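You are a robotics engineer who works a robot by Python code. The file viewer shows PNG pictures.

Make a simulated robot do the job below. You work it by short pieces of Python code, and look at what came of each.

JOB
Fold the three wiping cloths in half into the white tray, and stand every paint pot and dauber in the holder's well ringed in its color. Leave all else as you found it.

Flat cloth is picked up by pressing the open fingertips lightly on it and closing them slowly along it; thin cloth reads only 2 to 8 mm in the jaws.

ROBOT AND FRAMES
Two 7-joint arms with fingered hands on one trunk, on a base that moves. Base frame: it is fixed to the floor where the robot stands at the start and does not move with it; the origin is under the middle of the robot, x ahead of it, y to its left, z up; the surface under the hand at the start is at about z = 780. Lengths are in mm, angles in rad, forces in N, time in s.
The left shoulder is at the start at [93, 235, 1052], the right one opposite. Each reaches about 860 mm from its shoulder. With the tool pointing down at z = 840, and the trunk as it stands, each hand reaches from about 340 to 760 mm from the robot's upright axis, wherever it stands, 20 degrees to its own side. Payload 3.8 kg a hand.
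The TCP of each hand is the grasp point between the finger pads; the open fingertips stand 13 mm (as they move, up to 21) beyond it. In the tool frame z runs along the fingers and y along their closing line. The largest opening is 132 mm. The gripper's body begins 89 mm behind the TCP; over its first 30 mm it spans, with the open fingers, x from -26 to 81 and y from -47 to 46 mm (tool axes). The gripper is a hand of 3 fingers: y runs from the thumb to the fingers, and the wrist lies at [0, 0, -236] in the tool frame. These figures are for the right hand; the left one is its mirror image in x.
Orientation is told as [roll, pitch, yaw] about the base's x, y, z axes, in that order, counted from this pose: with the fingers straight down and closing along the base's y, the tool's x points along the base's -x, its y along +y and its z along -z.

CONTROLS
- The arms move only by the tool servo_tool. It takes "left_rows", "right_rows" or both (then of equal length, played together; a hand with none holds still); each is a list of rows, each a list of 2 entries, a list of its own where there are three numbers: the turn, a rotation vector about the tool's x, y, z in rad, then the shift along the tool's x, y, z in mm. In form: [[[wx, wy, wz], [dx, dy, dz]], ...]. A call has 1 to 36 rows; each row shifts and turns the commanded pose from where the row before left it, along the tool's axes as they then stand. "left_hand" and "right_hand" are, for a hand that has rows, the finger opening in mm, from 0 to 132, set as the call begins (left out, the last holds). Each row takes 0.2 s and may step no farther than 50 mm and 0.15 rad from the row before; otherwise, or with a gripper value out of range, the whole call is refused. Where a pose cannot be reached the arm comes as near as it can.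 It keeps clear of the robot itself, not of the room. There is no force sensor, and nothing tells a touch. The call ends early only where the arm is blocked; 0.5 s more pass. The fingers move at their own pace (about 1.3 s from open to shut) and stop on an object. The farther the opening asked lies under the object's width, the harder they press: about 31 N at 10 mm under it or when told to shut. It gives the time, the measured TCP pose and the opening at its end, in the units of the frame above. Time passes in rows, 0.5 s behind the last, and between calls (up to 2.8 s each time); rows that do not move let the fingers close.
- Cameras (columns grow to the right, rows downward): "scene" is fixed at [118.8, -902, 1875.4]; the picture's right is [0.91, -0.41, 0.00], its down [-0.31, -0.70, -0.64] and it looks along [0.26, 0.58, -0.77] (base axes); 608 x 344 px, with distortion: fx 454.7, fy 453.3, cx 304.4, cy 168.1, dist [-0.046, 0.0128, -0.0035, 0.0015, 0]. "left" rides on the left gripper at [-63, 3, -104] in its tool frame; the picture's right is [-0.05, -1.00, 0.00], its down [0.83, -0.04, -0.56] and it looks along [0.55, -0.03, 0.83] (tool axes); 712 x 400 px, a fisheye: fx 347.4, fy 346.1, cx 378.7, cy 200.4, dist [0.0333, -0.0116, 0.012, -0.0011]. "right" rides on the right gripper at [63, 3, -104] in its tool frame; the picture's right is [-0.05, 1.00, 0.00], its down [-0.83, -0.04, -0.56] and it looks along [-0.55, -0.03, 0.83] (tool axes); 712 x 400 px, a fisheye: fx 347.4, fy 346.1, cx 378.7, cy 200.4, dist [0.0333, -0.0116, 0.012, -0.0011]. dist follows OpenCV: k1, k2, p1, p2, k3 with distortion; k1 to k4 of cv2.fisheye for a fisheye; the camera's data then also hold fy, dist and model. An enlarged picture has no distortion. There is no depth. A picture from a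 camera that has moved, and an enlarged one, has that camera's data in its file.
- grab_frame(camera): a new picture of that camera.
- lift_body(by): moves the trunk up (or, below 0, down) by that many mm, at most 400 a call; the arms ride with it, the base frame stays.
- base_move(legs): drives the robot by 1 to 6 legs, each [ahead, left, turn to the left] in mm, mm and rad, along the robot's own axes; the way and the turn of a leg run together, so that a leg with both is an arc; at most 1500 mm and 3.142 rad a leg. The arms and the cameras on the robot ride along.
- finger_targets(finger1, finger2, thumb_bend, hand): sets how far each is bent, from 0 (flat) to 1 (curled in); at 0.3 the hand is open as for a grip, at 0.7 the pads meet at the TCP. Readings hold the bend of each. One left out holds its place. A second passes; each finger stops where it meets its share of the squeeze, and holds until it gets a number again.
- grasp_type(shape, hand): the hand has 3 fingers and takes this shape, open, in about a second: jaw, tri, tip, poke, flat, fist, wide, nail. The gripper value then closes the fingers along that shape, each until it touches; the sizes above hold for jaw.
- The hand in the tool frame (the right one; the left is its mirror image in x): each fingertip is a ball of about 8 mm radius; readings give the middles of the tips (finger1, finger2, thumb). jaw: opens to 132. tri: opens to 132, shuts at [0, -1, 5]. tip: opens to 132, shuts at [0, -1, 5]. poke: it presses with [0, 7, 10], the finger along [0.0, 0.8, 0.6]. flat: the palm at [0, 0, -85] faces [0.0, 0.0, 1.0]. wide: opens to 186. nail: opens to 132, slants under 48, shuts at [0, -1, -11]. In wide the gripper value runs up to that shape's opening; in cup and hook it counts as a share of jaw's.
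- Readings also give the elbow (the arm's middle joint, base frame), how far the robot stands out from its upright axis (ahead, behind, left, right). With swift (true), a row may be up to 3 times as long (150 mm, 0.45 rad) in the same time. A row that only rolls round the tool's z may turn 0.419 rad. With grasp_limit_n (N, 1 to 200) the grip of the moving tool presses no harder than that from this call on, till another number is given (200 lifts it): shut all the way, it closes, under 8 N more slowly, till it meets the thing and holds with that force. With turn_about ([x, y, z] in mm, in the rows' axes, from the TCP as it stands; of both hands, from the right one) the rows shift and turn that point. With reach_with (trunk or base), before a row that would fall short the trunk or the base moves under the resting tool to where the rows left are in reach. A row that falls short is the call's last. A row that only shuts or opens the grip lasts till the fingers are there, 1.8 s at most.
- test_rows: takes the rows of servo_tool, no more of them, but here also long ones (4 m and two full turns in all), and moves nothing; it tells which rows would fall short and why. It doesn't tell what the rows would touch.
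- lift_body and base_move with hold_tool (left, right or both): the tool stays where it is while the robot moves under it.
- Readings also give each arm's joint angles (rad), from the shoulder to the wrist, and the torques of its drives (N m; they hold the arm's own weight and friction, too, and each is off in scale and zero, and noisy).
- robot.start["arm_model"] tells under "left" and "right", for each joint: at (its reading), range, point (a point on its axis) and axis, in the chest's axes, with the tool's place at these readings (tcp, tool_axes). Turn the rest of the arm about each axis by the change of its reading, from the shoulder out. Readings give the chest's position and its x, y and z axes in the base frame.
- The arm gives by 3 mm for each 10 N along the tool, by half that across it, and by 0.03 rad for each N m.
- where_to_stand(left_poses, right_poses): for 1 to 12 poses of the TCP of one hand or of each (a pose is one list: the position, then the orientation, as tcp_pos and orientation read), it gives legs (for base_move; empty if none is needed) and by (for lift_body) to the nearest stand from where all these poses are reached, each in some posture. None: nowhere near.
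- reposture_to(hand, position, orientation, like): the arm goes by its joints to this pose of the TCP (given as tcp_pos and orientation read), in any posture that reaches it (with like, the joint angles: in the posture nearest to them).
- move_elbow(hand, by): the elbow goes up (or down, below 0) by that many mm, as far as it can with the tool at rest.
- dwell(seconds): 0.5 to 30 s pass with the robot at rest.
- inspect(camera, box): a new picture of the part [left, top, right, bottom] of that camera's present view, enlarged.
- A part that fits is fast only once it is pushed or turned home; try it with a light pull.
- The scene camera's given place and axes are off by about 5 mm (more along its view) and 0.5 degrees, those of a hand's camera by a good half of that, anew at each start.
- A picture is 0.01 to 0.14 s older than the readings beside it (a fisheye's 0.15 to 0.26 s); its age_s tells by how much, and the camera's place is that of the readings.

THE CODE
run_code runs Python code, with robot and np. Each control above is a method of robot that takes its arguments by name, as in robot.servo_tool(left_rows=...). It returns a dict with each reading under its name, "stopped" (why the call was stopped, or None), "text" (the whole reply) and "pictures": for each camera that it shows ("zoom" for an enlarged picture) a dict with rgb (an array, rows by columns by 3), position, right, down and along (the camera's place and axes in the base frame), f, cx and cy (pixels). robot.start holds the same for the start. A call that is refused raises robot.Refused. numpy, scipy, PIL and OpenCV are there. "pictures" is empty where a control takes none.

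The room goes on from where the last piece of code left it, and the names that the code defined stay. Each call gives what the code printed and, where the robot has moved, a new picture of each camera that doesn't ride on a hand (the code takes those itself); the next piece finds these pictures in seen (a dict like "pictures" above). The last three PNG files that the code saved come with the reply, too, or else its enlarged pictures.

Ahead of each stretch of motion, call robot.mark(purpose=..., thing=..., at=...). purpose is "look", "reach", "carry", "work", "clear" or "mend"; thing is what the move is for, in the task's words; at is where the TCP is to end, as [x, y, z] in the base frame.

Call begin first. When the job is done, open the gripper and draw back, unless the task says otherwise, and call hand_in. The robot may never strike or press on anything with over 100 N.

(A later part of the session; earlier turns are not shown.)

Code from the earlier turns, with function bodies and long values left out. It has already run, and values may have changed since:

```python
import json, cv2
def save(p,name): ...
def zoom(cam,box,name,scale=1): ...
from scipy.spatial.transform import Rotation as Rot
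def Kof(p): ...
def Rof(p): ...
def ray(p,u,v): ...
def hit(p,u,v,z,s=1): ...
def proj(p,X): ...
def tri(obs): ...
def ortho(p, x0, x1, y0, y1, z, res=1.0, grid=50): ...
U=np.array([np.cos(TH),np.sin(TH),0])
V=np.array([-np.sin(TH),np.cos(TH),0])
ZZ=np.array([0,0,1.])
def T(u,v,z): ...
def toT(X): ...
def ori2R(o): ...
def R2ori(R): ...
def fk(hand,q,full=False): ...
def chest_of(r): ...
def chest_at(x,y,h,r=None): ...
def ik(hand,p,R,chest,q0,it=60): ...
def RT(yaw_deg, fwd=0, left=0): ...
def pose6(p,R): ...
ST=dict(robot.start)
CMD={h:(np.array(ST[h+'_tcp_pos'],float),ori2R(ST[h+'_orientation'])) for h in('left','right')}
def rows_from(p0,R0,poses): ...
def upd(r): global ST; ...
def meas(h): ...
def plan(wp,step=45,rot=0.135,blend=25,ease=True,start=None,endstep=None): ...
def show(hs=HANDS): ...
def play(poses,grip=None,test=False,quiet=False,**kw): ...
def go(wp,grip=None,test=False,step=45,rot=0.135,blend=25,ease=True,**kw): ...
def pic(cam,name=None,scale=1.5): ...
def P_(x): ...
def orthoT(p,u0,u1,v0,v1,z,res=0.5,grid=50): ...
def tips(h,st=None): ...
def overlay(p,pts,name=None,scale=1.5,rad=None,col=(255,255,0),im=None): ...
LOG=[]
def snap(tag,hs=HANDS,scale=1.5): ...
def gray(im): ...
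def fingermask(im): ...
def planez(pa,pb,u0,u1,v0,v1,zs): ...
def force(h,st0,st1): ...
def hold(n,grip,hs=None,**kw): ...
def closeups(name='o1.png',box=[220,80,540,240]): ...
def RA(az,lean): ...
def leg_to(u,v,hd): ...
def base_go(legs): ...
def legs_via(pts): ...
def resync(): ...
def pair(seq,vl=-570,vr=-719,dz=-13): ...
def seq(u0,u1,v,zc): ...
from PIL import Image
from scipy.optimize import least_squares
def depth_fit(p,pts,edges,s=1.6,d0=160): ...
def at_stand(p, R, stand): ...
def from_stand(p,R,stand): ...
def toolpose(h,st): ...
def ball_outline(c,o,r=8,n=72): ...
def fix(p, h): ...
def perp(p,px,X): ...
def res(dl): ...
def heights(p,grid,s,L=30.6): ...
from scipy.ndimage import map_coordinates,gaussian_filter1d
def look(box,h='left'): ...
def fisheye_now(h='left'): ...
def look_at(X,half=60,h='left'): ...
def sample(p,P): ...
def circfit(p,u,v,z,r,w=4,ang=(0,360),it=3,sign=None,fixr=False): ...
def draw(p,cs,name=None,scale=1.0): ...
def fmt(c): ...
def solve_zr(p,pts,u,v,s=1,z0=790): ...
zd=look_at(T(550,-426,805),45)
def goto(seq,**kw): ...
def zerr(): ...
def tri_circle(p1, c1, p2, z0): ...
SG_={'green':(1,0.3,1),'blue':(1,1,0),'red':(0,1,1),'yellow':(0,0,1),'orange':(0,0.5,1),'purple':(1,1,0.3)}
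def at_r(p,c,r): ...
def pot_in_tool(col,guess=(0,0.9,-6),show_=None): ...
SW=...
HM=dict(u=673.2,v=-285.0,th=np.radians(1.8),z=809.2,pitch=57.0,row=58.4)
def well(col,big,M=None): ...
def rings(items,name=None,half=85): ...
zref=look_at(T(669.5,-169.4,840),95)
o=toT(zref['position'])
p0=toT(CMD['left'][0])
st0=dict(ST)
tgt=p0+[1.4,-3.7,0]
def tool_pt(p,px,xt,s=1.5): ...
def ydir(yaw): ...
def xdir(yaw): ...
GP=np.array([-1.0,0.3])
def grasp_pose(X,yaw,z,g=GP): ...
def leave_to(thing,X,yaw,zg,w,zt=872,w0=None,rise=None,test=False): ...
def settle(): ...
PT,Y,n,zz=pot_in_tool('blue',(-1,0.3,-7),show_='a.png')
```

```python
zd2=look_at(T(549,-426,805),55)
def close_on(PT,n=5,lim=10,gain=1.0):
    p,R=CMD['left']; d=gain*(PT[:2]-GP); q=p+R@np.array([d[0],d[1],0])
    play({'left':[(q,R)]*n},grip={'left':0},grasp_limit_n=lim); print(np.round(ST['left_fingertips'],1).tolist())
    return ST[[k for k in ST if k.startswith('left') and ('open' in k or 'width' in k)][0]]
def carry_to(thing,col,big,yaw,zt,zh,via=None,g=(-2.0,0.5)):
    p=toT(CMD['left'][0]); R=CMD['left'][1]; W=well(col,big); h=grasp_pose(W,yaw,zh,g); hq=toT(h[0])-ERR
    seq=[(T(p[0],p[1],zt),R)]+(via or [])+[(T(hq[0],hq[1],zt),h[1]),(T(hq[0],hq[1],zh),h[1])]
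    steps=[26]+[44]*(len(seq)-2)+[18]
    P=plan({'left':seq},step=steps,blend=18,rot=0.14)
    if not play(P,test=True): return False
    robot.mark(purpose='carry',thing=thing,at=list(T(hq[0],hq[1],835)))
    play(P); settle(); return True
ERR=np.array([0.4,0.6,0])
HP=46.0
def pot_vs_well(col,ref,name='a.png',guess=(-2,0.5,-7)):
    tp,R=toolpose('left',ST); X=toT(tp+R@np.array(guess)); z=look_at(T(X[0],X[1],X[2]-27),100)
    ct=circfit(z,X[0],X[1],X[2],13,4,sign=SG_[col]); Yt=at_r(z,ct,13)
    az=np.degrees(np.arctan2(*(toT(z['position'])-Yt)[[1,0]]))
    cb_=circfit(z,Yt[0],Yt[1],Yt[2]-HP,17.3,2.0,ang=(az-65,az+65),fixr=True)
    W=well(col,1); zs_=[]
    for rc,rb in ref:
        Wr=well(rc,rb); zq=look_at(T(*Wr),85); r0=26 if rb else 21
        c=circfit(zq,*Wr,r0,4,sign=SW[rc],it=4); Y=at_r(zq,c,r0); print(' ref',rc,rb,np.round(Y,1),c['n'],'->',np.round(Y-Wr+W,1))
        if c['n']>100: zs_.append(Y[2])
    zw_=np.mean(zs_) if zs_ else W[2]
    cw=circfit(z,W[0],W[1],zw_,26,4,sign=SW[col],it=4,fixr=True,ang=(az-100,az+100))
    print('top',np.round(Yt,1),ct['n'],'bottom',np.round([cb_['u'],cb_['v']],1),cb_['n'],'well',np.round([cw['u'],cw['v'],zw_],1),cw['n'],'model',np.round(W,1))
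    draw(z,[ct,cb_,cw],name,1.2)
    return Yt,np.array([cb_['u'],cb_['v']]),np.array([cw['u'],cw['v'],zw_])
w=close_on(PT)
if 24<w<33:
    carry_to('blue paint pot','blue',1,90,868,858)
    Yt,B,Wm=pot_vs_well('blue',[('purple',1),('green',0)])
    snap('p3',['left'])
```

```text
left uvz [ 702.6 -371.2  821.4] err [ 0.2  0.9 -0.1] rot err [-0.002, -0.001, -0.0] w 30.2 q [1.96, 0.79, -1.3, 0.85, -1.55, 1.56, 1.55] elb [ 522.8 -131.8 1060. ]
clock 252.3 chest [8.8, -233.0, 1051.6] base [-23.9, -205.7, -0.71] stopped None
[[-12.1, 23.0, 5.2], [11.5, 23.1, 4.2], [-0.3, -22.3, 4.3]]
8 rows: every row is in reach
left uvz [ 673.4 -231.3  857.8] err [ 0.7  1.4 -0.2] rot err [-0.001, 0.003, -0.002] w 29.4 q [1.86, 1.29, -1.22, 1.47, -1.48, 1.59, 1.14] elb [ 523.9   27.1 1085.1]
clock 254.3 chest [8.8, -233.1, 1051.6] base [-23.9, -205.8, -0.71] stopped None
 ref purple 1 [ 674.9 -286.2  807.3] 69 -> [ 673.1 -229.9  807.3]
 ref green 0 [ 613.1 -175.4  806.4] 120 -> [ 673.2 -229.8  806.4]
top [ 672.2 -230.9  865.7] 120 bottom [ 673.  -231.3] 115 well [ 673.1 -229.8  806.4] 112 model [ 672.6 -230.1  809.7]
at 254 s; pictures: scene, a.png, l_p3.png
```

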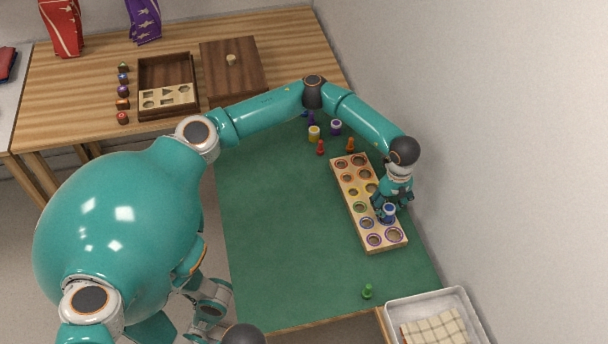

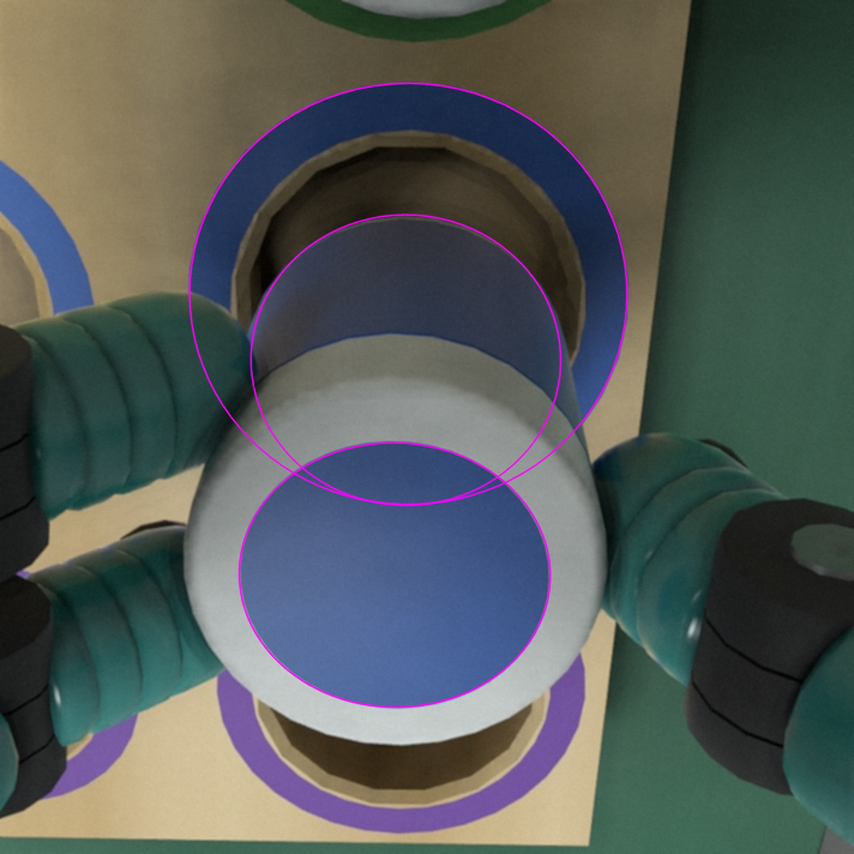

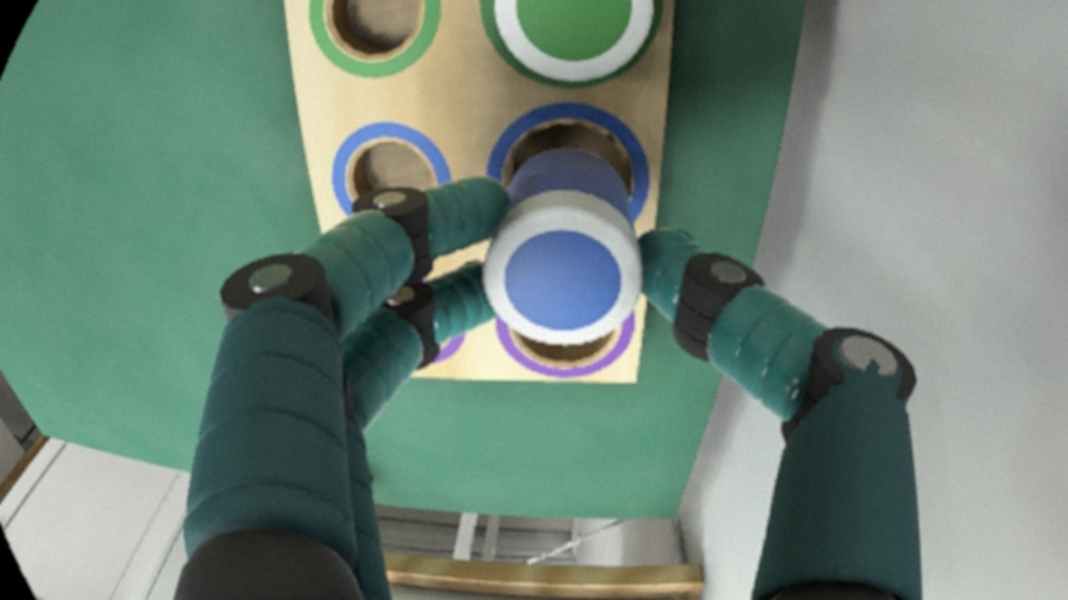

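```python
def lower_in(top,B,Wm,H=46.5,depth=13.7,extra=0.8):
    p0=toT(CMD['left'][0]); R=CMD['left'][1]; st0=dict(ST); d=Wm[:2]-B
    gap=top[2]-H-Wm[2]; dz=gap+depth+extra; print('shift',np.round(d,1),'gap',round(gap,1),'down',round(dz,1))
    assert np.linalg.norm(d)<7 and 3<gap<22
    goto([(T(p0[0]+d[0],p0[1]+d[1],p0[2]-gap+3.5),R),(T(p0[0]+d[0],p0[1]+d[1],p0[2]-dz),R)],step=[7,9],blend=0)
    print('force',force('left',st0,ST)[0])
Yt,B,Wm=pot_vs_well('blue',[('purple',1),('green',0)])
lower_in(Yt,B,Wm)
PT,Y,n,zz=pot_in_tool('blue',(-2,0.6,-8),show_='a.png'); print(np.round(PT,1),np.round(Y,1),n)
```

```text
ref purple 1 [ 674.9 -286.2  807.3] 69 -> [ 673.2 -229.9  807.3]
 ref green 0 [ 613.1 -175.4  806.4] 120 -> [ 673.2 -229.8  806.4]
top [ 672.2 -230.9  865.7] 120 bottom [ 673.  -231.4] 115 well [ 673.1 -229.8  806.4] 112 model [ 672.6 -230.1  809.7]
shift [0.1 1.6] gap 12.8 down 27.3
left uvz [ 673.4 -229.9  834.2] err [0.5 1.2 3.5] rot err [-0.002, 0.002, -0.001] w 29.4 q [1.82, 1.28, -1.23, 1.48, -1.5, 1.55, 1.14] elb [ 523.3   28.8 1075.1]
clock 255.5 chest [8.3, -232.7, 1051.8] base [-23.9, -205.7, -0.71] stopped None
force [-0.5  0.5  7.3]
[-0.3  1.5 -7.9] [ 671.9 -229.6  842.1] 120
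at 256 s; pictures: scene, a.png
```

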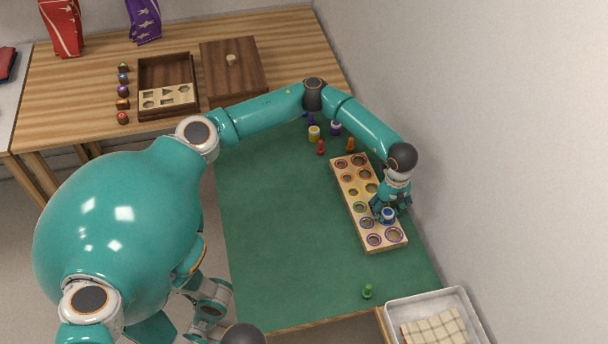

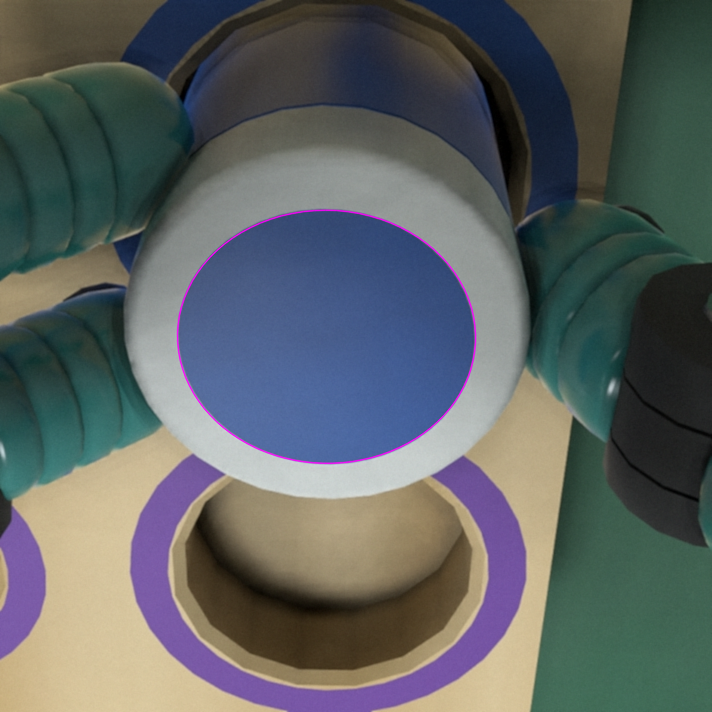

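```python
leave_to('yellow paint pot',(557,138),90,886,52,zt=886)
upd(robot.dwell(seconds=0.5))
snap('p4',['left'])
zA=look([150,0,650,40]); Image.fromarray(zA['rgb']).resize((1424,1424),Image.LANCZOS).save('a.png')
```

```text
13 rows: every row is in reach
left uvz [558.4 138.7 885.7] err [ 1.1  1.7 -0.3] rot err [-0.002, -0.002, -0.001] w 51.8 q [1.7, 2.39, -1.45, 1.93, -1.2, 1.34, 0.45] elb [ 282.8  241.8 1179.8]
clock 259.4 chest [9.2, -233.0, 1050.4] base [-23.9, -205.7, -0.71] stopped None
at 260 s; pictures: scene, l_p4.png, a.png
```

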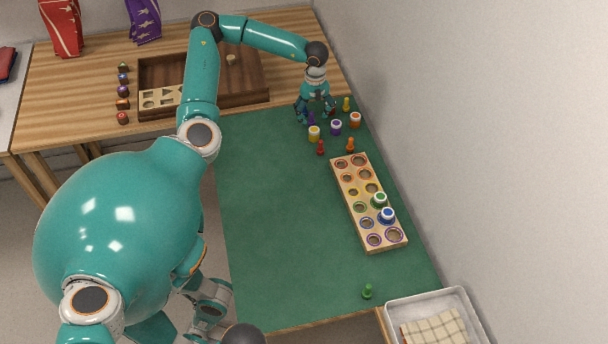

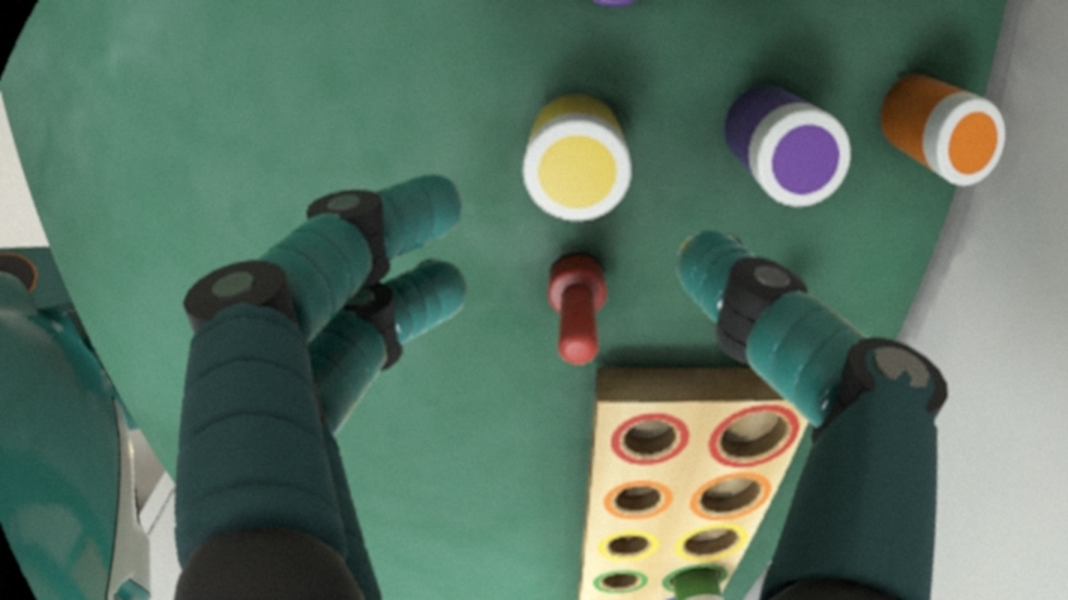

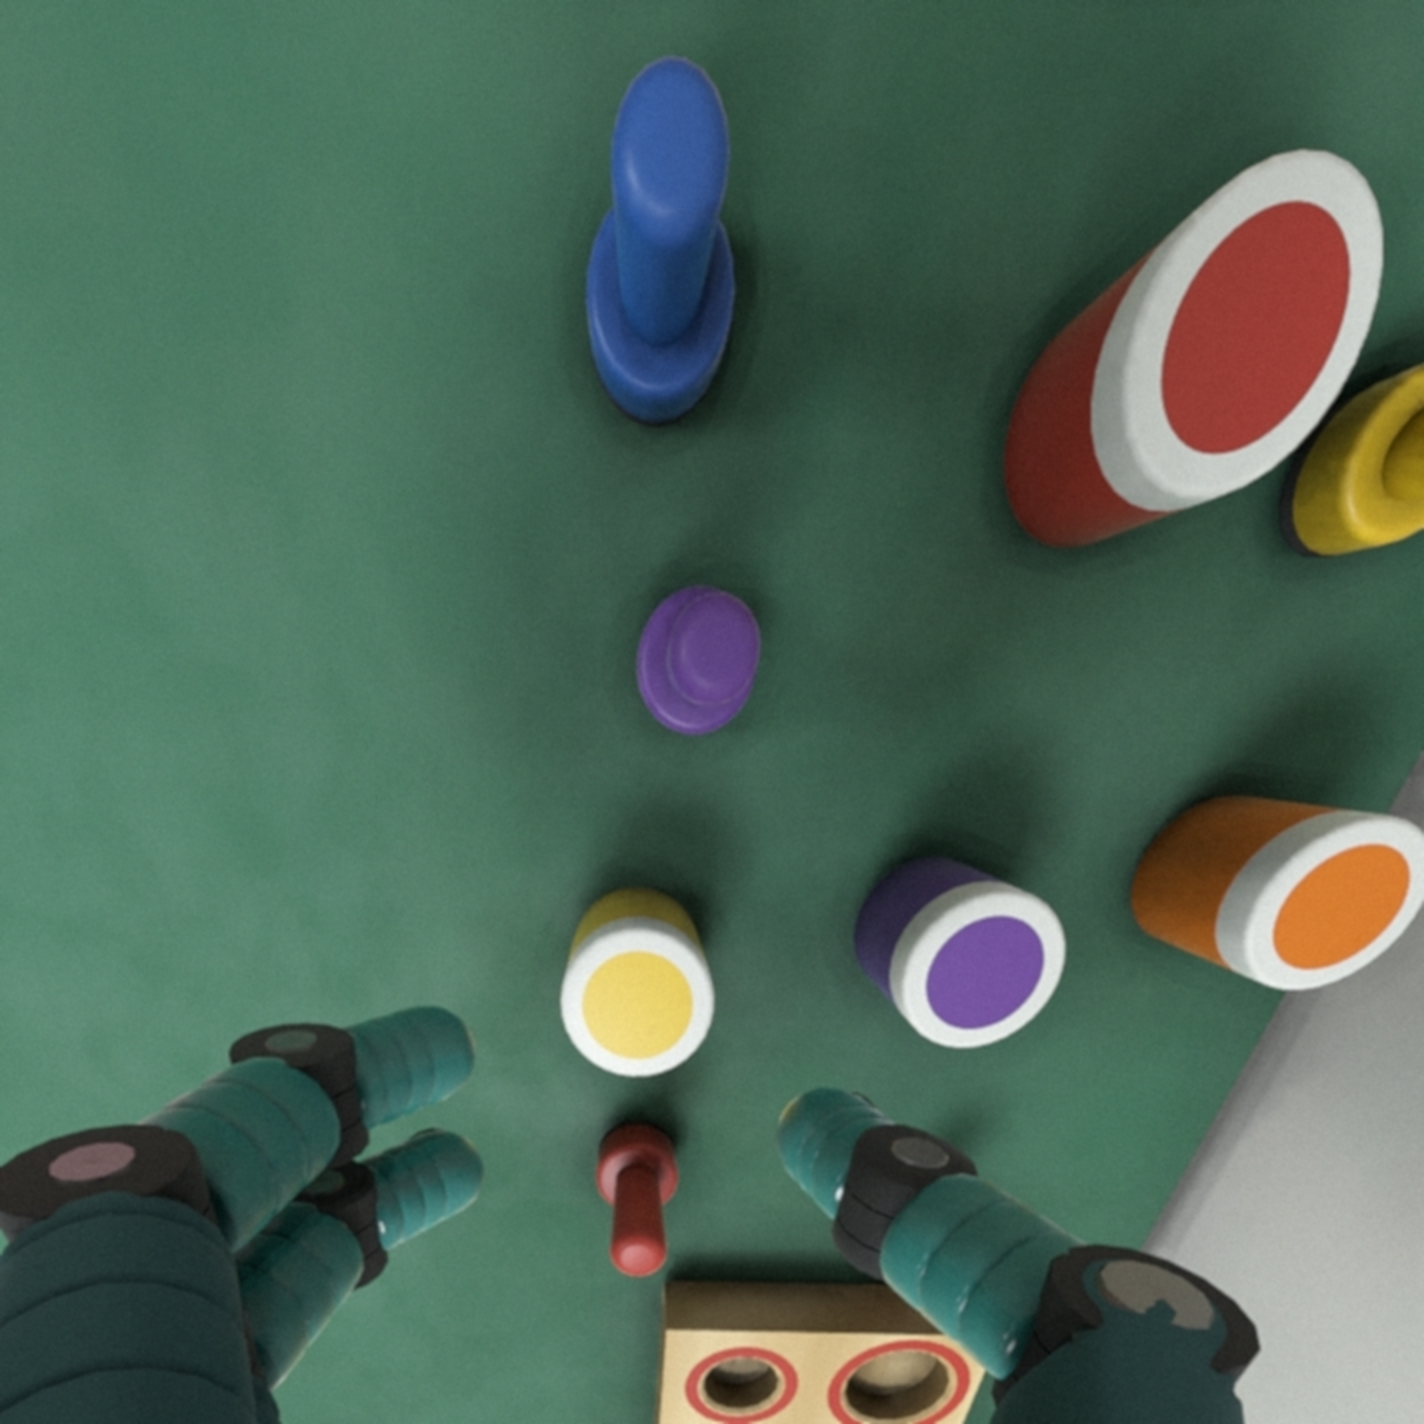

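```python
POT={}
for col,px in (('yellow',(637,1004)),('purple',(985,972)),('orange',(1341,906)),('red',(1255,328))):
    X=toT(hit(zA,*px,828.5,2)); zq=look_at(T(*X),50) if col!='red' else zA
    c=circfit(zq,X[0],X[1],828.5,13,4,sign=SG_[col]); POT[col]=at_r(zq,c,13); print(col,np.round(POT[col],1),np.round([c['u'],c['v']],1),c['n'])
zrD=look_at(T(561,70,805),48)
Image.fromarray(np.hstack([zrD['rgb'],zd2['rgb']])).save('a.png')
zY=look([520,0,712,30]); Image.fromarray(zY['rgb']).resize((1068,1068),Image.LANCZOS).save('b.png')
O=rings([('red',1),('red',0),('orange',1),('orange',0)],None,45)
```

```text
yellow [561.4 141.1 827.7] [561.3 141.4] 120
purple [639.5 153.  828.6] [639.6 152.9] 120
orange [711.4 170.9 828.9] [711.8 170.9] 120
red [649.3 251.8 826.3] [648.1 251.1] 120
red big free [666.8  -4.6 812.7] 120 fixed z 668.3 -7.6 67 model [665.6  -5.  809.7]
red small free [609.1  -6.5 812.2] 120 fixed z 609.7 -9.1 79 model [607.2  -6.9 809.7]
orange big free [668.3 -59.8 813.7] 120 fixed z 670.4 -65.0 60 model [667.3 -61.3 809.7]
orange small free [610.7 -61.9 813. ] 120 fixed z 611.5 -66.3 71 model [609.  -63.1 809.7]
at 260 s; pictures: a.png, b.png
```

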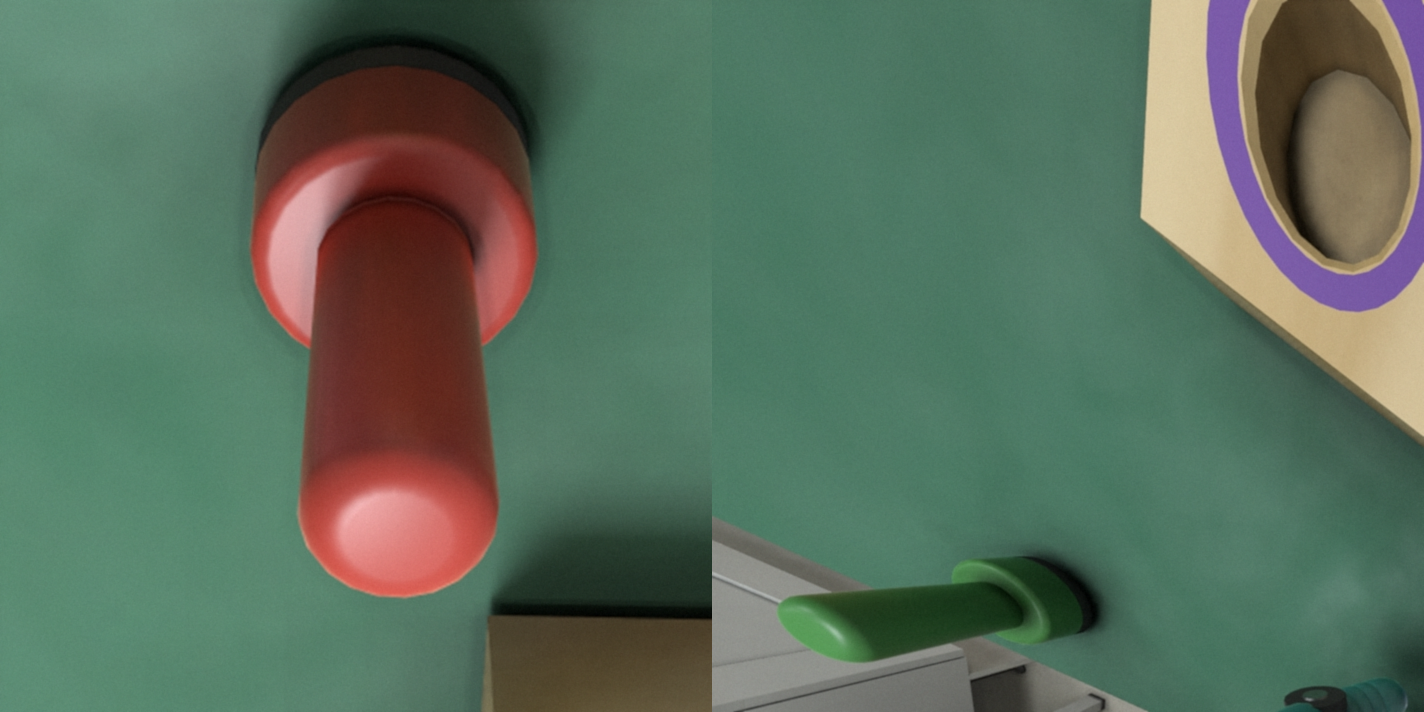

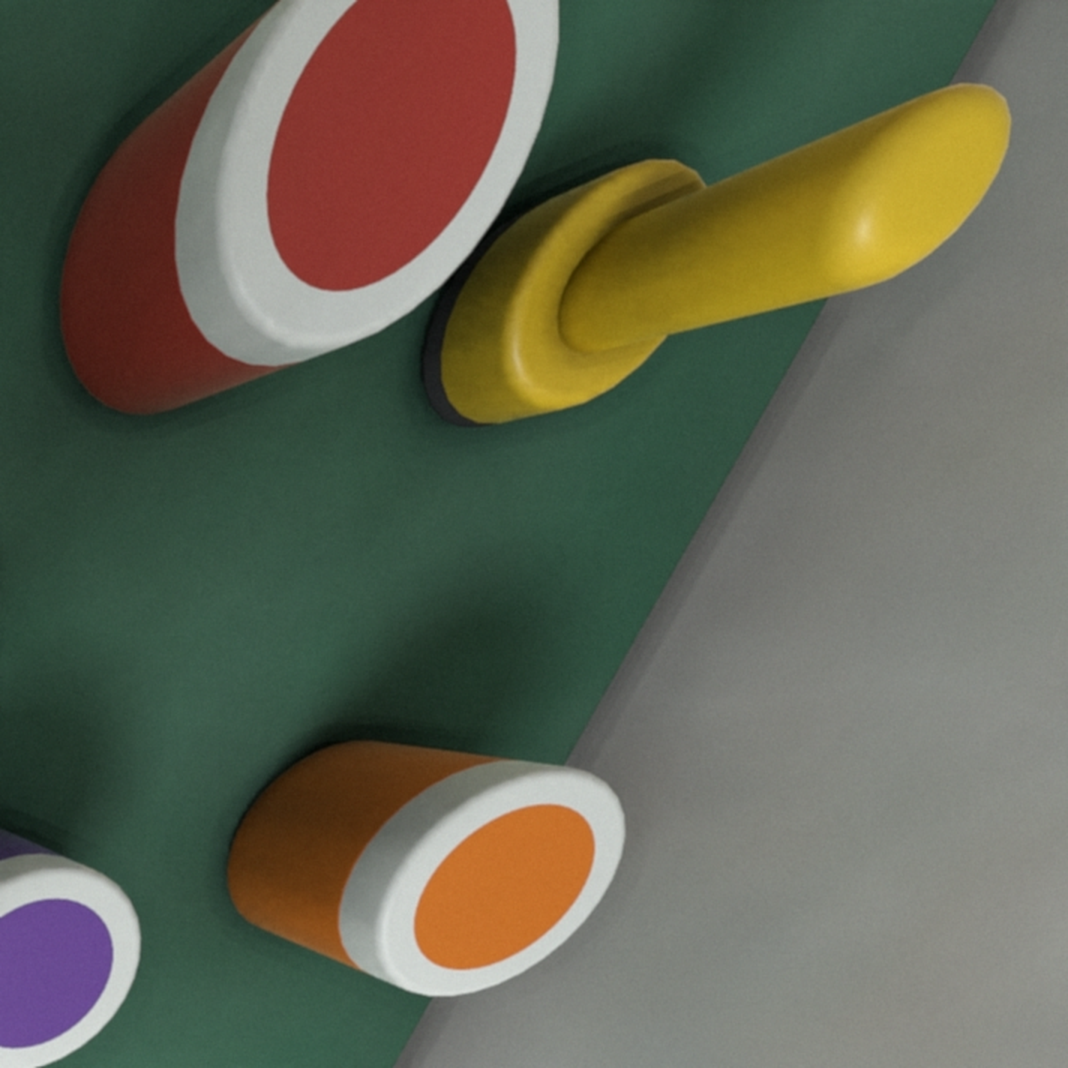

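```python
from scipy.spatial import ConvexHull
TILTC=-0.018
_fix0=fix
def refix(p):
    if p.get('rot'): return p
    p=_fix0(p,'left'); tp,R=toolpose('left',p['st']); M=R@Rot.from_rotvec([0,TILTC,0]).as_matrix()@R.T; q=dict(p); q['rot']=True
    c=tp+R@np.array([0,0,3.]); q['position']=(c+M@(np.array(p['position'])-c)).tolist()
    for k in ('right','down','along'): q[k]=(M@np.array(p[k])).tolist()
    return q
def look(box,h='left'):
    z=robot.inspect(camera=h,box=[int(b) for b in box])['pictures']['zoom']; z['st']=dict(ST); return refix(z) if h=='left' else fix(z,h)
DS=dict(rb=13.0,hp=3.0,hb=16.0,rs=7.3,H=56.0)
_t=np.linspace(0,2*np.pi,72,endpoint=False); _C=np.stack([np.cos(_t),np.sin(_t)],1)
def d_hulls(p,x,S):
    u,v,z,tu,tv=x   # foot point and lean per mm of height
    out=[]
    for prof in ([(S['rb'],S['hp']),(S['rb'],S['hb']-1.5),(S['rb']-0.5,S['hb']-0.5),(S['rb']-1.5,S['hb'])],[(S['rs'],S['hb']),(S['rs'],S['H']-3),(S['rs']-0.4,S['H']-1.5),(S['rs']-1.5,S['H']-0.4),(S['rs']-3,S['H'])]):
        Q=np.vstack([np.c_[u+tu*h+r*_C[:,0],v+tv*h+r*_C[:,1],z+h-r*(tu*_C[:,0]+tv*_C[:,1])] for r,h in prof])
        uv=proj(p,Q[:,:1]*U+Q[:,1:2]*V+Q[:,2:]*ZZ); out.append(ConvexHull(uv))
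    return out
def sdist(h,P): return (P@h.equations[:,:2].T+h.equations[:,2]).max(1)
def d_edges(p,hs,w,mask=None):
    im=cv2.GaussianBlur(p['rgb'],(0,0),1.2).astype(np.float32)+12; L=np.log(im); F=np.dstack([L[...,0]-L[...,1],L[...,2]-L[...,1],0.35*L.mean(2)])
    pts=[];ids=[]
    for k,h in enumerate(hs):
        Vv=h.points[h.vertices]; Vv=np.vstack([Vv,Vv[:1]]); s=np.r_[0,np.cumsum(np.linalg.norm(np.diff(Vv,axis=0),axis=1))]
        ss=np.arange(0,s[-1],5.); P=np.c_[np.interp(ss,s,Vv[:,0]),np.interp(ss,s,Vv[:,1])]
        P=P[sdist(hs[1-k],P)>4]; P=P[(P>w+2).all(1)&(P<im.shape[0]-w-3).all(1)]
        if mask is not None and len(P): P=P[mask[P[:,1].astype(int),P[:,0].astype(int)]==0]
        if not len(P): continue
        N=h.equations[(P@h.equations[:,:2].T+h.equations[:,2]).argmax(1),:2]; t=np.arange(-w,w+.1,.5); Q=P[:,None]+N[:,None]*t[None,:,None]
        S=np.stack([map_coordinates(F[...,c],[Q[...,1],Q[...,0]],order=1) for c in range(3)],-1); g=np.linalg.norm(gaussian_filter1d(S,2,axis=1,order=1),axis=2)
        j=g.argmax(1); ok=(j>1)&(j<len(t)-2)&(g.max(1)>0.008); pts.append(Q[np.arange(len(P)),j][ok]); ids+= [k]*ok.sum()
    return np.vstack(pts),np.array(ids)
def d_fit(p,x0,free=(0,1),shape=(),S=None,ws=(25,12,6,4),mask=None):
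    S=dict(S or DS); x=np.array(x0,float); free=list(free)
    for w in ws:
        P,ids=d_edges(p,d_hulls(p,x,S),w,mask)
        def unpack(y):
            xx=x.copy(); xx[free]=y[:len(free)]; SS=dict(S); SS.update(zip(shape,y[len(free):])); return xx,SS
        def f(y):
            hs=d_hulls(p,*unpack(y)); return np.where(ids==0,sdist(hs[0],P),sdist(hs[1],P))
        r=least_squares(f,np.r_[x[free],[S[k] for k in shape]],loss='cauchy',f_scale=max(w/5,1),diff_step=None,x_scale=[0.02 if i>2 else 1 for i in free]+[1]*len(shape)); x,S=unpack(r.x)
    return x,S,(int((abs(r.fun)<1.5).sum()),len(P))
def d_draw(p,x,S=None,im=None):
    im=p['rgb'].copy() if im is None else im
    for h in d_hulls(p,x,S or DS): cv2.polylines(im,[np.round(h.points[h.vertices]*8).astype(np.int32)],True,(0,255,255),1,cv2.LINE_AA,3)
    return im
zrD,zA,zY,zd,zd2=[refix(q) for q in (zrD,zA,zY,zd,zd2)]
x0=toT(hit(zrD,393,255,797,1)); x,S,n=d_fit(zrD,[x0[0],x0[1],781.5,0,0],shape=('rb','hb','rs','H')); print(np.round(x,1),{k:round(v,1) for k,v in S.items()},n); i1=d_draw(zrD,x,S)
x0=toT(hit(zY,615,275,797,1.5)); x2,S2,n=d_fit(zY,[x0[0],x0[1],781.5,0,0],shape=('rb','hb','rs','H')); print(np.round(x2,1),{k:round(v,1) for k,v in S2.items()},n); i2=d_draw(zY,x2,S2)
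Image.fromarray(np.hstack([i1,i2])).save('a.png')
```

```text
[566.   75.2 781.5   0.    0. ] {'rb': np.float64(13.1), 'hp': 3.0, 'hb': np.float64(16.5), 'rs': np.float64(7.5), 'H': np.float64(56.4)} (190, 274)
[708.3 250.  781.5   0.    0. ] {'rb': np.float64(13.6), 'hp': 3.0, 'hb': np.float64(15.8), 'rs': np.float64(7.9), 'H': np.float64(55.4)} (149, 190)
at 260 s; pictures: a.png
```

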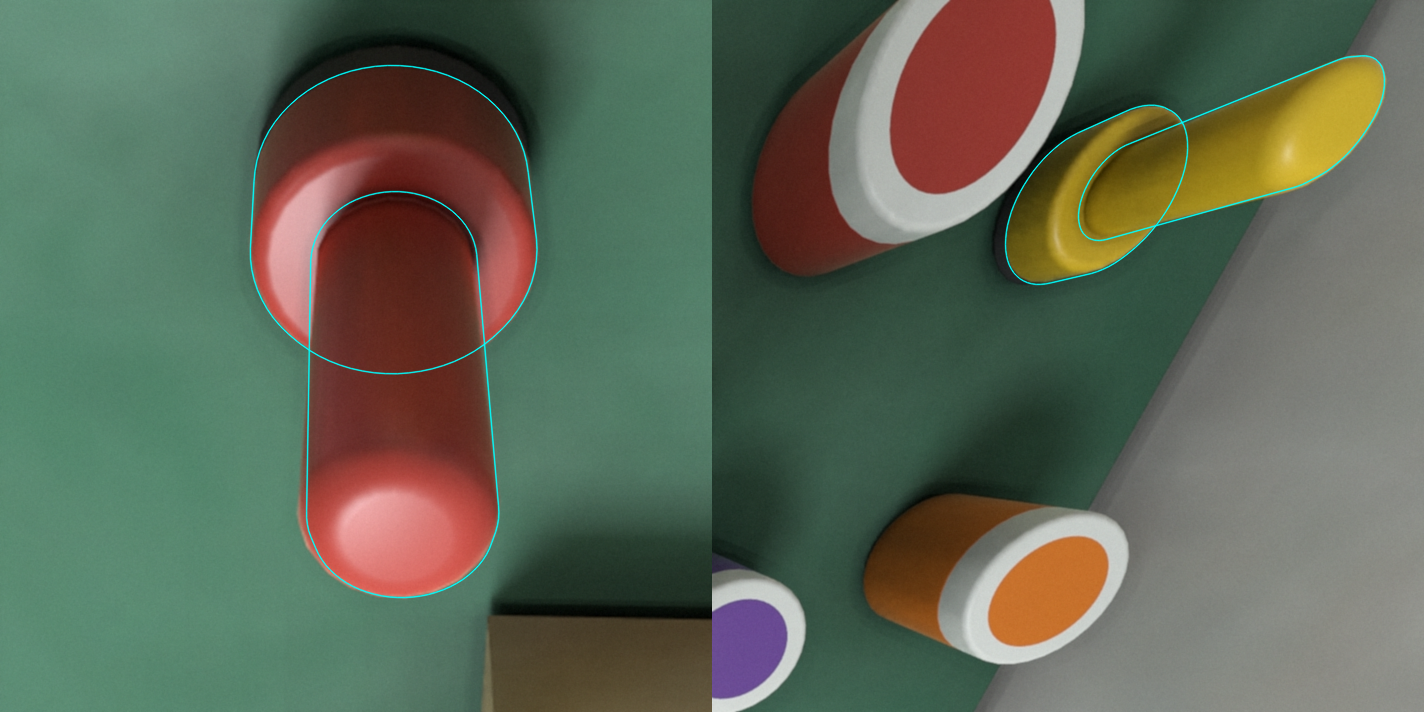

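```python
DS=dict(rb=13.1,hp=3.0,hb=16.2,rs=7.7,H=56.0)
DAU={'red':x[:2],'yellow':x2[:2]}
for col,p,px,s in (('blue',zA,(660,300),2),('purple',zA,(697,660),2),('green',zd,(530,480),1.5)):
    x0=toT(hit(p,*px,797,s)); xx,_,n=d_fit(p,[x0[0],x0[1],781.5,0,0],ws=(12,6,4)); DAU[col]=xx[:2]; print(col,np.round(xx,1),n)
x0=toT(hit(zd2,1025-712,600,797,1)); print('green 2nd view',np.round(d_fit(zd2,[x0[0],x0[1],781.5,0,0],ws=(12,6,4))[0],1))
DAU['orange']=np.array([659,71.])
POT={'yellow':np.array([561.4,141.5]),'purple':np.array([639.6,153.3]),'orange':np.array([711.5,171.3]),'red':np.array([648.5,252.])}
def finger_pts(w):
    k=(w-28)/28
    F=np.array([[22,5],[38.4,-9],[48.3,-42]])*(1-k)+k*np.array([[36.5,5],[49,-11],[54.5,-46]])
    Th=np.array([[-24,4],[-33,-13],[-52.5,-41]])*(1-k)+k*np.array([[-37,4],[-45.5,-14],[-58,-47]])
    out=[]
    for xs,C in ((-12,F),(12,F),(0,Th)):
        for t in np.linspace(0,1,6):
            out.append([xs,*(C[0]*(1-t)+C[1]*t),8.5+t]); out.append([xs,*(C[1]*(1-t)+C[2]*t),9.5+t])
        out.append([xs,C[0][0]+np.sign(C[0][0])*4,C[0][1]+7,4])
    return np.array(out)
def clearance(X,yaw,z,w,obst):
    Fp=finger_pts(w); P=np.array([X[0],X[1],z])+np.outer(Fp[:,0],xdir(yaw))+np.outer(Fp[:,1],ydir(yaw))-np.outer(Fp[:,2],ZZ); best=(99,'')
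    for nm,(u,v,r,top) in obst.items():
        dr=np.maximum(np.hypot(P[:,0]-u,P[:,1]-v)-r,0); dz=np.maximum(P[:,2]-top,0); best=min(best,((np.hypot(dr,dz)-Fp[:,3]).min(),nm))
    body=np.array([[x,y] for x in (-81,26) for y in (-30,30)]+[[x,y] for x in (-26,26) for y in (-47,47)])
    umax=max((P[:,0]+Fp[:,3]).max(),(X[0]+body[:,0]*xdir(yaw)[0]+body[:,1]*ydir(yaw)[0]).max())
    return min(best,(778-umax,'wall'))
def obstacles(pots,daus):
    o={c+'P':(*POT[c],18.5,829) for c in pots}; o.update({c+'D':(*DAU[c],8,838) for c in daus}); o.update({c+'Db':(*DAU[c],13,798) for c in daus}); return o
rest=['yellow','purple','orange','red']
for c in list(rest):
    rest.remove(c); ob=obstacles(rest,DAU)
    print(c,[(y,round(clearance(POT[c],y,821.5,52,ob)[0]),clearance(POT[c],y,821.5,52,ob)[1]) for y in (45,60,75,90,105,120,135,150,165)])
zq=look_at(T(745,171,781),60); print('wall/mat', [np.round(toT(hit(zY,*px,781,1.5))).tolist() for px in ((700,510),(860,235))])
```

```text
blue [558.4 262.7 781.5   0.    0. ] (61, 81)
purple [570.7 209.7 781.5   0.    0. ] (30, 30)
green [ 549.2 -426.8  781.5    0.     0. ] (182, 220)
green 2nd view [ 551.1 -423.2  781.5    0.     0. ]
yellow [(45, 26, 'purpleD'), (60, 25, 'purpleP'), (75, 16, 'purpleP'), (90, 10, 'purpleP'), (105, 9, 'purpleP'), (120, 14, 'purpleP'), (135, 21, 'redD'), (150, 8, 'redD'), (165, -1, 'redD')]
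purple [(45, 22, 'purpleD'), (60, 21, 'purpleD'), (75, 15, 'orangeP'), (90, 7, 'orangeP'), (105, 4, 'orangeP'), (120, 7, 'orangeP'), (135, 16, 'orangeP'), (150, 26, 'orangeP'), (165, 20, 'orangeD')]
orange [(45, -12, 'wall'), (60, 0, 'wall'), (75, 1, 'wall'), (90, -1, 'wall'), (105, 1, 'wall'), (120, 6, 'wall'), (135, 15, 'wall'), (150, 20, 'wall'), (165, 19, 'yellowD')]
red [(45, 23, 'yellowD'), (60, 12, 'yellowD'), (75, 1, 'yellowD'), (90, -3, 'yellowD'), (105, 3, 'yellowD'), (120, 15, 'yellowD'), (135, 21, 'purpleD'), (150, 26, 'purpleD'), (165, 36, 'purpleD')]
wall/mat [[755.0, 228.0, 781.0], [756.0, 262.0, 781.0]]
at 260 s; pictures: 582_zoom.png
```

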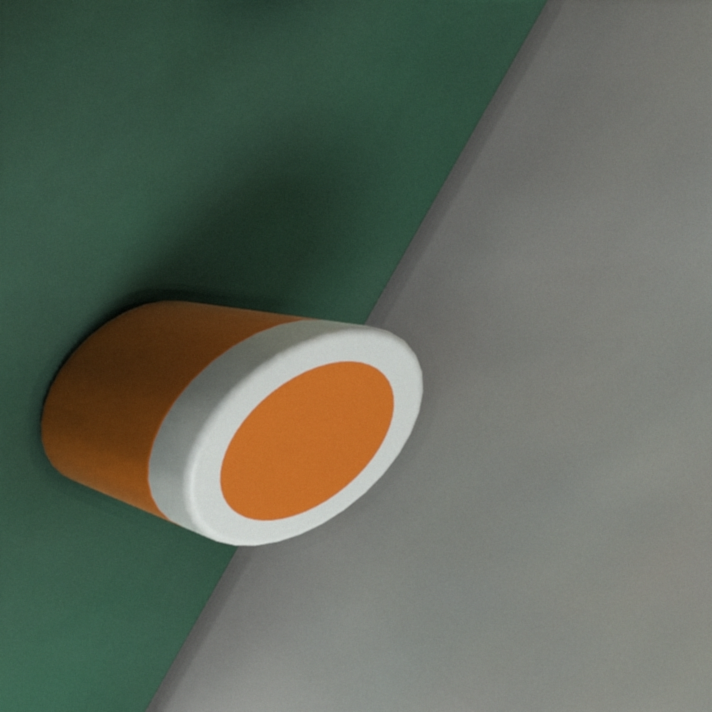

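```python
GP=np.array([-1.5,0.5])
def pot_vs_well(col,ref,name='a.png',guess=(-1.5,0.5,-7)):
    tp,R=toolpose('left',ST); X=toT(tp+R@np.array(guess)); z=look_at(T(X[0],X[1],X[2]-27),100)
    ct=circfit(z,X[0],X[1],X[2],13,4,sign=SG_[col]); Yt=at_r(z,ct,13)
    az=np.degrees(np.arctan2(*(toT(z['position'])-Yt)[[1,0]]))
    cb_=circfit(z,Yt[0],Yt[1],Yt[2]-HP,17.3,2.0,ang=(az-65,az+65),fixr=True)
    W=well(col,1); zs_=[]
    for rc,rb in ref:
        Wr=well(rc,rb); zq=look_at(T(*Wr),85); r0=26 if rb else 21
        c=circfit(zq,*Wr,r0,4,sign=SW[rc],it=4); Y=at_r(zq,c,r0); print(' ref',rc,rb,np.round(Y,1),c['n'],'->',np.round(Y-Wr+W,1))
        if c['n']>100: zs_.append(Y[2])
    c0=circfit(z,W[0],W[1],W[2],26,4,sign=SW[col],it=4,ang=(az-100,az+100)); Yw=at_r(z,c0,26); print(' own ring',np.round(Yw,1),c0['n'])
    zw_=np.mean(zs_) if zs_ else Yw[2]
    cw=circfit(z,Yw[0],Yw[1],zw_,26,2,sign=SW[col],it=3,fixr=True,ang=(az-100,az+100))
    print('top',np.round(Yt,1),ct['n'],'bottom',np.round([cb_['u'],cb_['v']],1),cb_['n'],'well',np.round([cw['u'],cw['v'],zw_],1),cw['n'],'model',np.round(W,1))
    draw(z,[ct,cb_,cw],name,1.0)
    return Yt,np.array([cb_['u'],cb_['v']]),np.array([cw['u'],cw['v'],zw_])
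def carry_to(thing,col,big,yaw,zt,zh,via=None,g=(-1.5,0.7),zt2=None):
    p=toT(CMD['left'][0]); R=CMD['left'][1]; W=well(col,big); h=grasp_pose(W,yaw,zh,g); hq=toT(h[0])-ERR
    seq=[(T(p[0],p[1],zt),R)]+(via or [])+[(T(hq[0],hq[1],zt2 or zt),h[1]),(T(hq[0],hq[1],zh),h[1])]
    steps=[28]+[44]*(len(seq)-2)+[18]
    P=plan({'left':seq},step=steps,blend=18,rot=0.14); P['left'].append(P['left'][-1])
    if not play(P,test=True): return False
    robot.mark(purpose='carry',thing=thing,at=list(T(hq[0],hq[1],835)))
    play(P); return True
HM.update(u=674.9,v=-286.0)
g=grasp_pose(POT['yellow']-ERR[:2],80,821.5)
robot.mark(purpose='reach',thing='yellow paint pot',at=list(g[0]))
goto([(g[0]+35*ZZ,g[1]),g],step=26,blend=15)
PT,Y,n,zz=pot_in_tool('yellow',(-1,0.3,-7),show_='b.png'); print(np.round(PT,1),np.round(Y,1),n)
assert n>100 and np.linalg.norm(PT[:2]-GP)<5
w=close_on(PT)
if 24<w<33:
    carry_to('yellow paint pot','yellow',1,90,892,858,via=[(T(625,-10,890),RT(88))],zt2=874)
    Yt,B,Wm=pot_vs_well('yellow',[('orange',1),('orange',0)])
    snap('p5',['left'])
```

```text
left uvz [562.1 141.2 821.6] err [1.  1.3 0.1] rot err [0.002, -0.001, -0.002] w 51.8 q [1.65, 2.32, -1.6, 1.94, -1.26, 1.14, 0.28] elb [ 303.7  237.4 1174.1]
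clock 261.3 chest [9.2, -233.1, 1050.4] base [-23.9, -205.7, -0.71] stopped None
[ 0.4  0.8 -4.6] [561.2 141.  826.2] 120
left uvz [561.6 139.6 821.3] err [ 1.1  1.5 -0.2] rot err [0.002, -0.001, -0.002] w 27.4 q [1.65, 2.32, -1.6, 1.95, -1.26, 1.14, 0.29] elb [ 303.7  237.4 1174.1]
clock 262.8 chest [9.2, -233.1, 1050.4] base [-23.9, -205.7, -0.71] stopped None
[[-11.8, 23.2, 6.0], [12.3, 21.2, 4.8], [0.2, -23.1, 4.0]]
13 rows: every row is in reach
left uvz [ 670.7 -118.4  857.5] err [ 0.8  0.9 -0.5] rot err [-0.003, -0.004, -0.003] w 27.8 q [1.76, 1.59, -1.22, 1.64, -1.41, 1.52, 1.0] elb [ 485.   116.4 1104.1]
clock 265.7 chest [9.0, -233.0, 1051.3] base [-23.9, -205.7, -0.71] stopped None
 ref orange 1 [667.6 -60.6 809.7] 111 -> [ 669.4 -116.8  809.7]
 ref orange 0 [609.3 -62.4 809.2] 120 -> [ 669.4 -116.8  809.2]
 own ring [ 669.3 -116.8  809.7] 109
top [ 669.9 -116.7  864.1] 120 bottom [ 670.6 -116.3] 110 well [ 669.3 -116.8  809.5] 109 model [ 669.6 -117.2  809.7]
at 266 s; pictures: scene, b.png, a.png, l_p5.png
```

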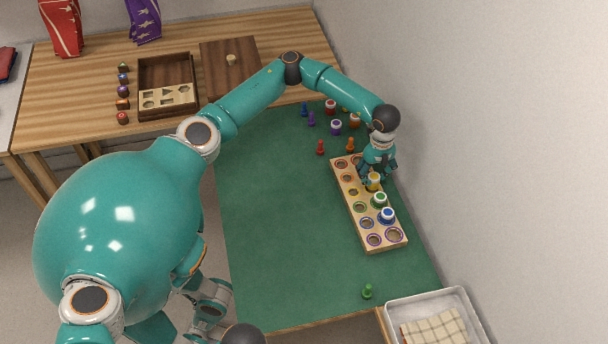

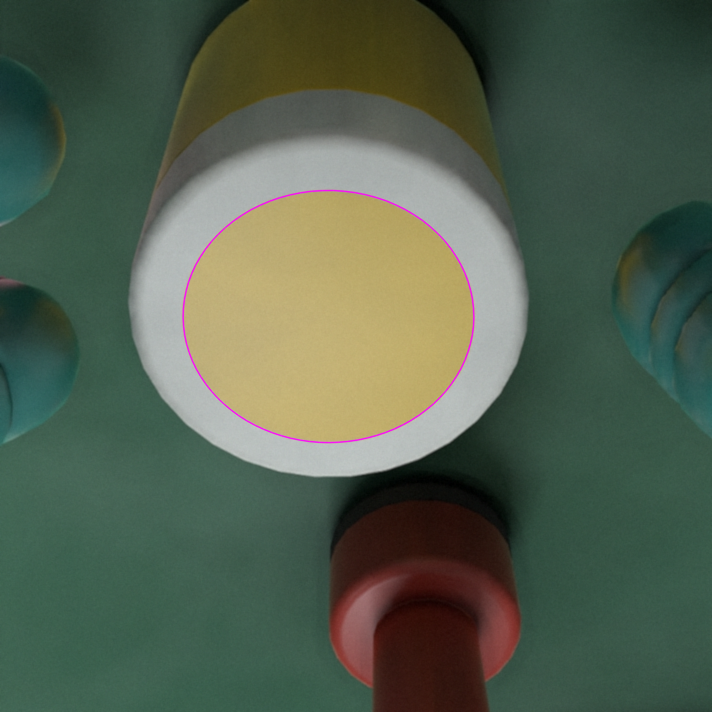

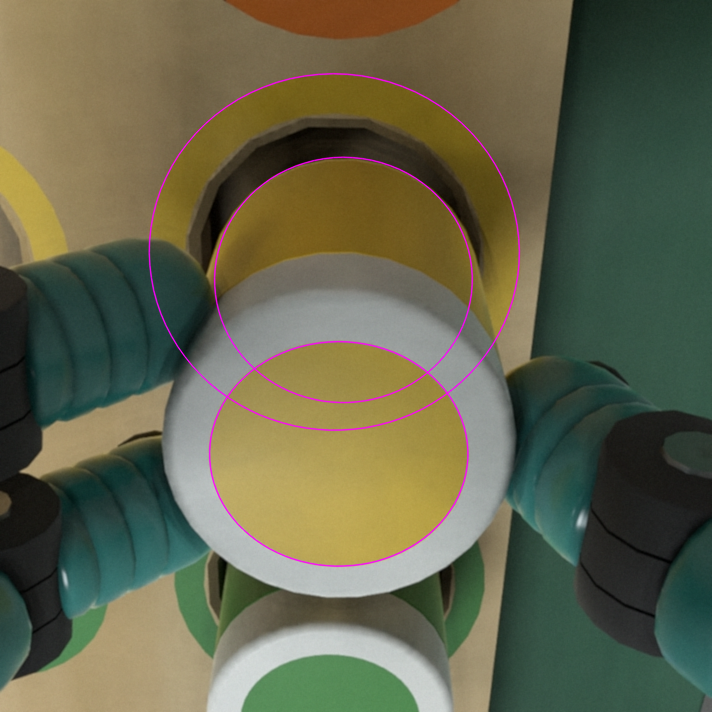

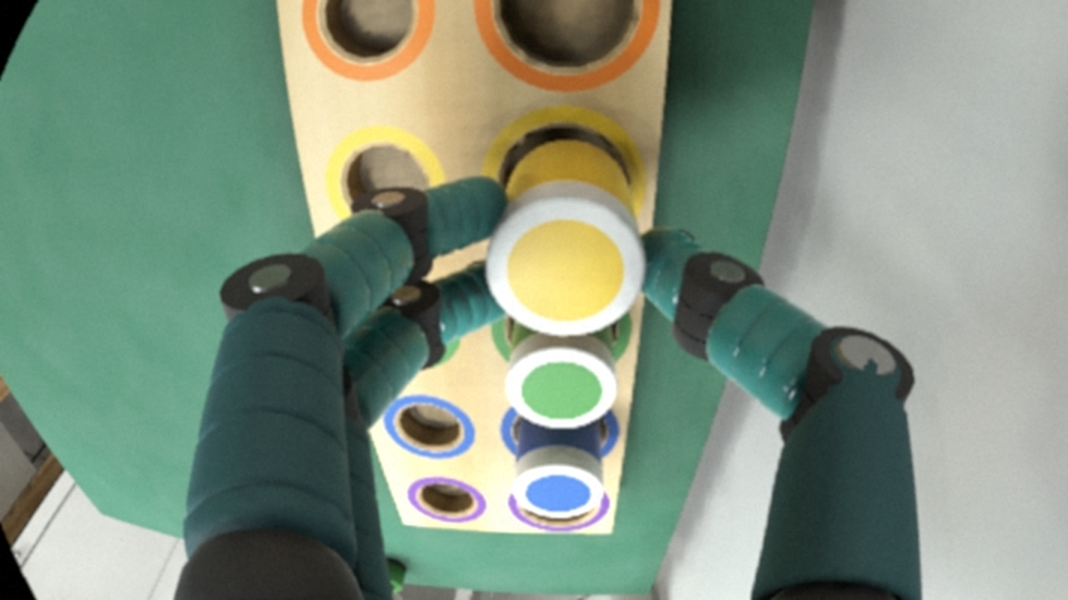

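```python
def seat_pot(col):
    lower_in(Yt,B,Wm,extra=0.8)
    PT,Y,n,zz=pot_in_tool(col,(-1.5,0.6,-7)); print(col,'seated top',np.round(Y,1),n)
    assert abs(Y[2]-842.3)<2.5 and n>100
def fetch_pot(col,yaw,zt=872):
    assert leave_to(col+' paint pot',POT[col]-ERR[:2],yaw,821.5,52,zt=zt)
    PT,Y,n,zz=pot_in_tool(col,(-1,0.3,-7),show_='b.png'); print(np.round(PT,1),np.round(Y,1),n)
    assert n>100 and np.linalg.norm(PT[:2]-GP)<5
    w=close_on(PT); assert 24<w<33
ERR=np.array([0.8,1.1,0]); GP=np.array([-1.0,0.6])
seat_pot('yellow')
fetch_pot('purple',70)
carry_to('purple paint pot','purple',1,90,894,858)
Yt,B,Wm=pot_vs_well('purple',[('blue',0)])
snap('p6',['left']);
```

```text
shift [-1.2 -0.5] gap 8.1 down 22.6
left uvz [ 669.2 -118.5  835.9] err [0.5 1.2 0.5] rot err [-0.005, -0.003, -0.003] w 27.8 q [1.72, 1.59, -1.23, 1.65, -1.43, 1.47, 1.0] elb [ 484.5  117.3 1097. ]
clock 267.0 chest [8.9, -233.0, 1051.3] base [-23.9, -205.7, -0.71] stopped None
force [-1.   0.4  1.7]
yellow seated top [ 668.2 -117.1  842.2] 120
12 rows: every row is in reach
left uvz [639.9 153.1 821.7] err [1.2 1.9 0.2] rot err [-0.003, -0.002, -0.001] w 51.4 q [1.56, 2.12, -1.5, 1.6, -1.17, 1.19, -0.03] elb [ 364.4  217.  1156.9]
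clock 270.6 chest [9.0, -233.0, 1050.8] base [-23.9, -205.7, -0.71] stopped None
[ 1.4  0.5 -3.1] [639.  151.9 824.8] 120
left uvz [639.1 150.5 821.6] err [1.1 1.6 0.1] rot err [-0.001, -0.001, -0.001] w 30.9 q [1.56, 2.12, -1.5, 1.61, -1.18, 1.19, -0.02] elb [ 364.7  217.  1158. ]
clock 272.0 chest [9.1, -233.0, 1050.8] base [-23.9, -205.7, -0.71] stopped None
[[-12.1, 23.3, 4.8], [12.3, 20.0, 5.5], [-0.1, -26.9, 4.2]]
18 rows: every row is in reach
left uvz [ 674.8 -287.3  857.6] err [-0.   1.3 -0.4] rot err [-0.003, -0.005, -0.004] w 29.8 q [1.9, 1.13, -1.21, 1.34, -1.52, 1.62, 1.17] elb [ 532.3  -23.4 1076. ]
clock 275.7 chest [9.2, -233.3, 1049.5] base [-23.9, -205.7, -0.71] stopped None
 ref blue 0 [ 613.9 -230.2  806. ] 120 -> [ 674.1 -284.7  806. ]
 own ring [ 674.  -284.7  806.2] 111
top [ 675.3 -284.8  864.7] 120 bottom [ 676.3 -284.4] 102 well [ 674.  -284.7  806. ] 111 model [ 674.9 -286.   809.7]
at 276 s; pictures: scene, b.png, a.png, l_p6.png
```

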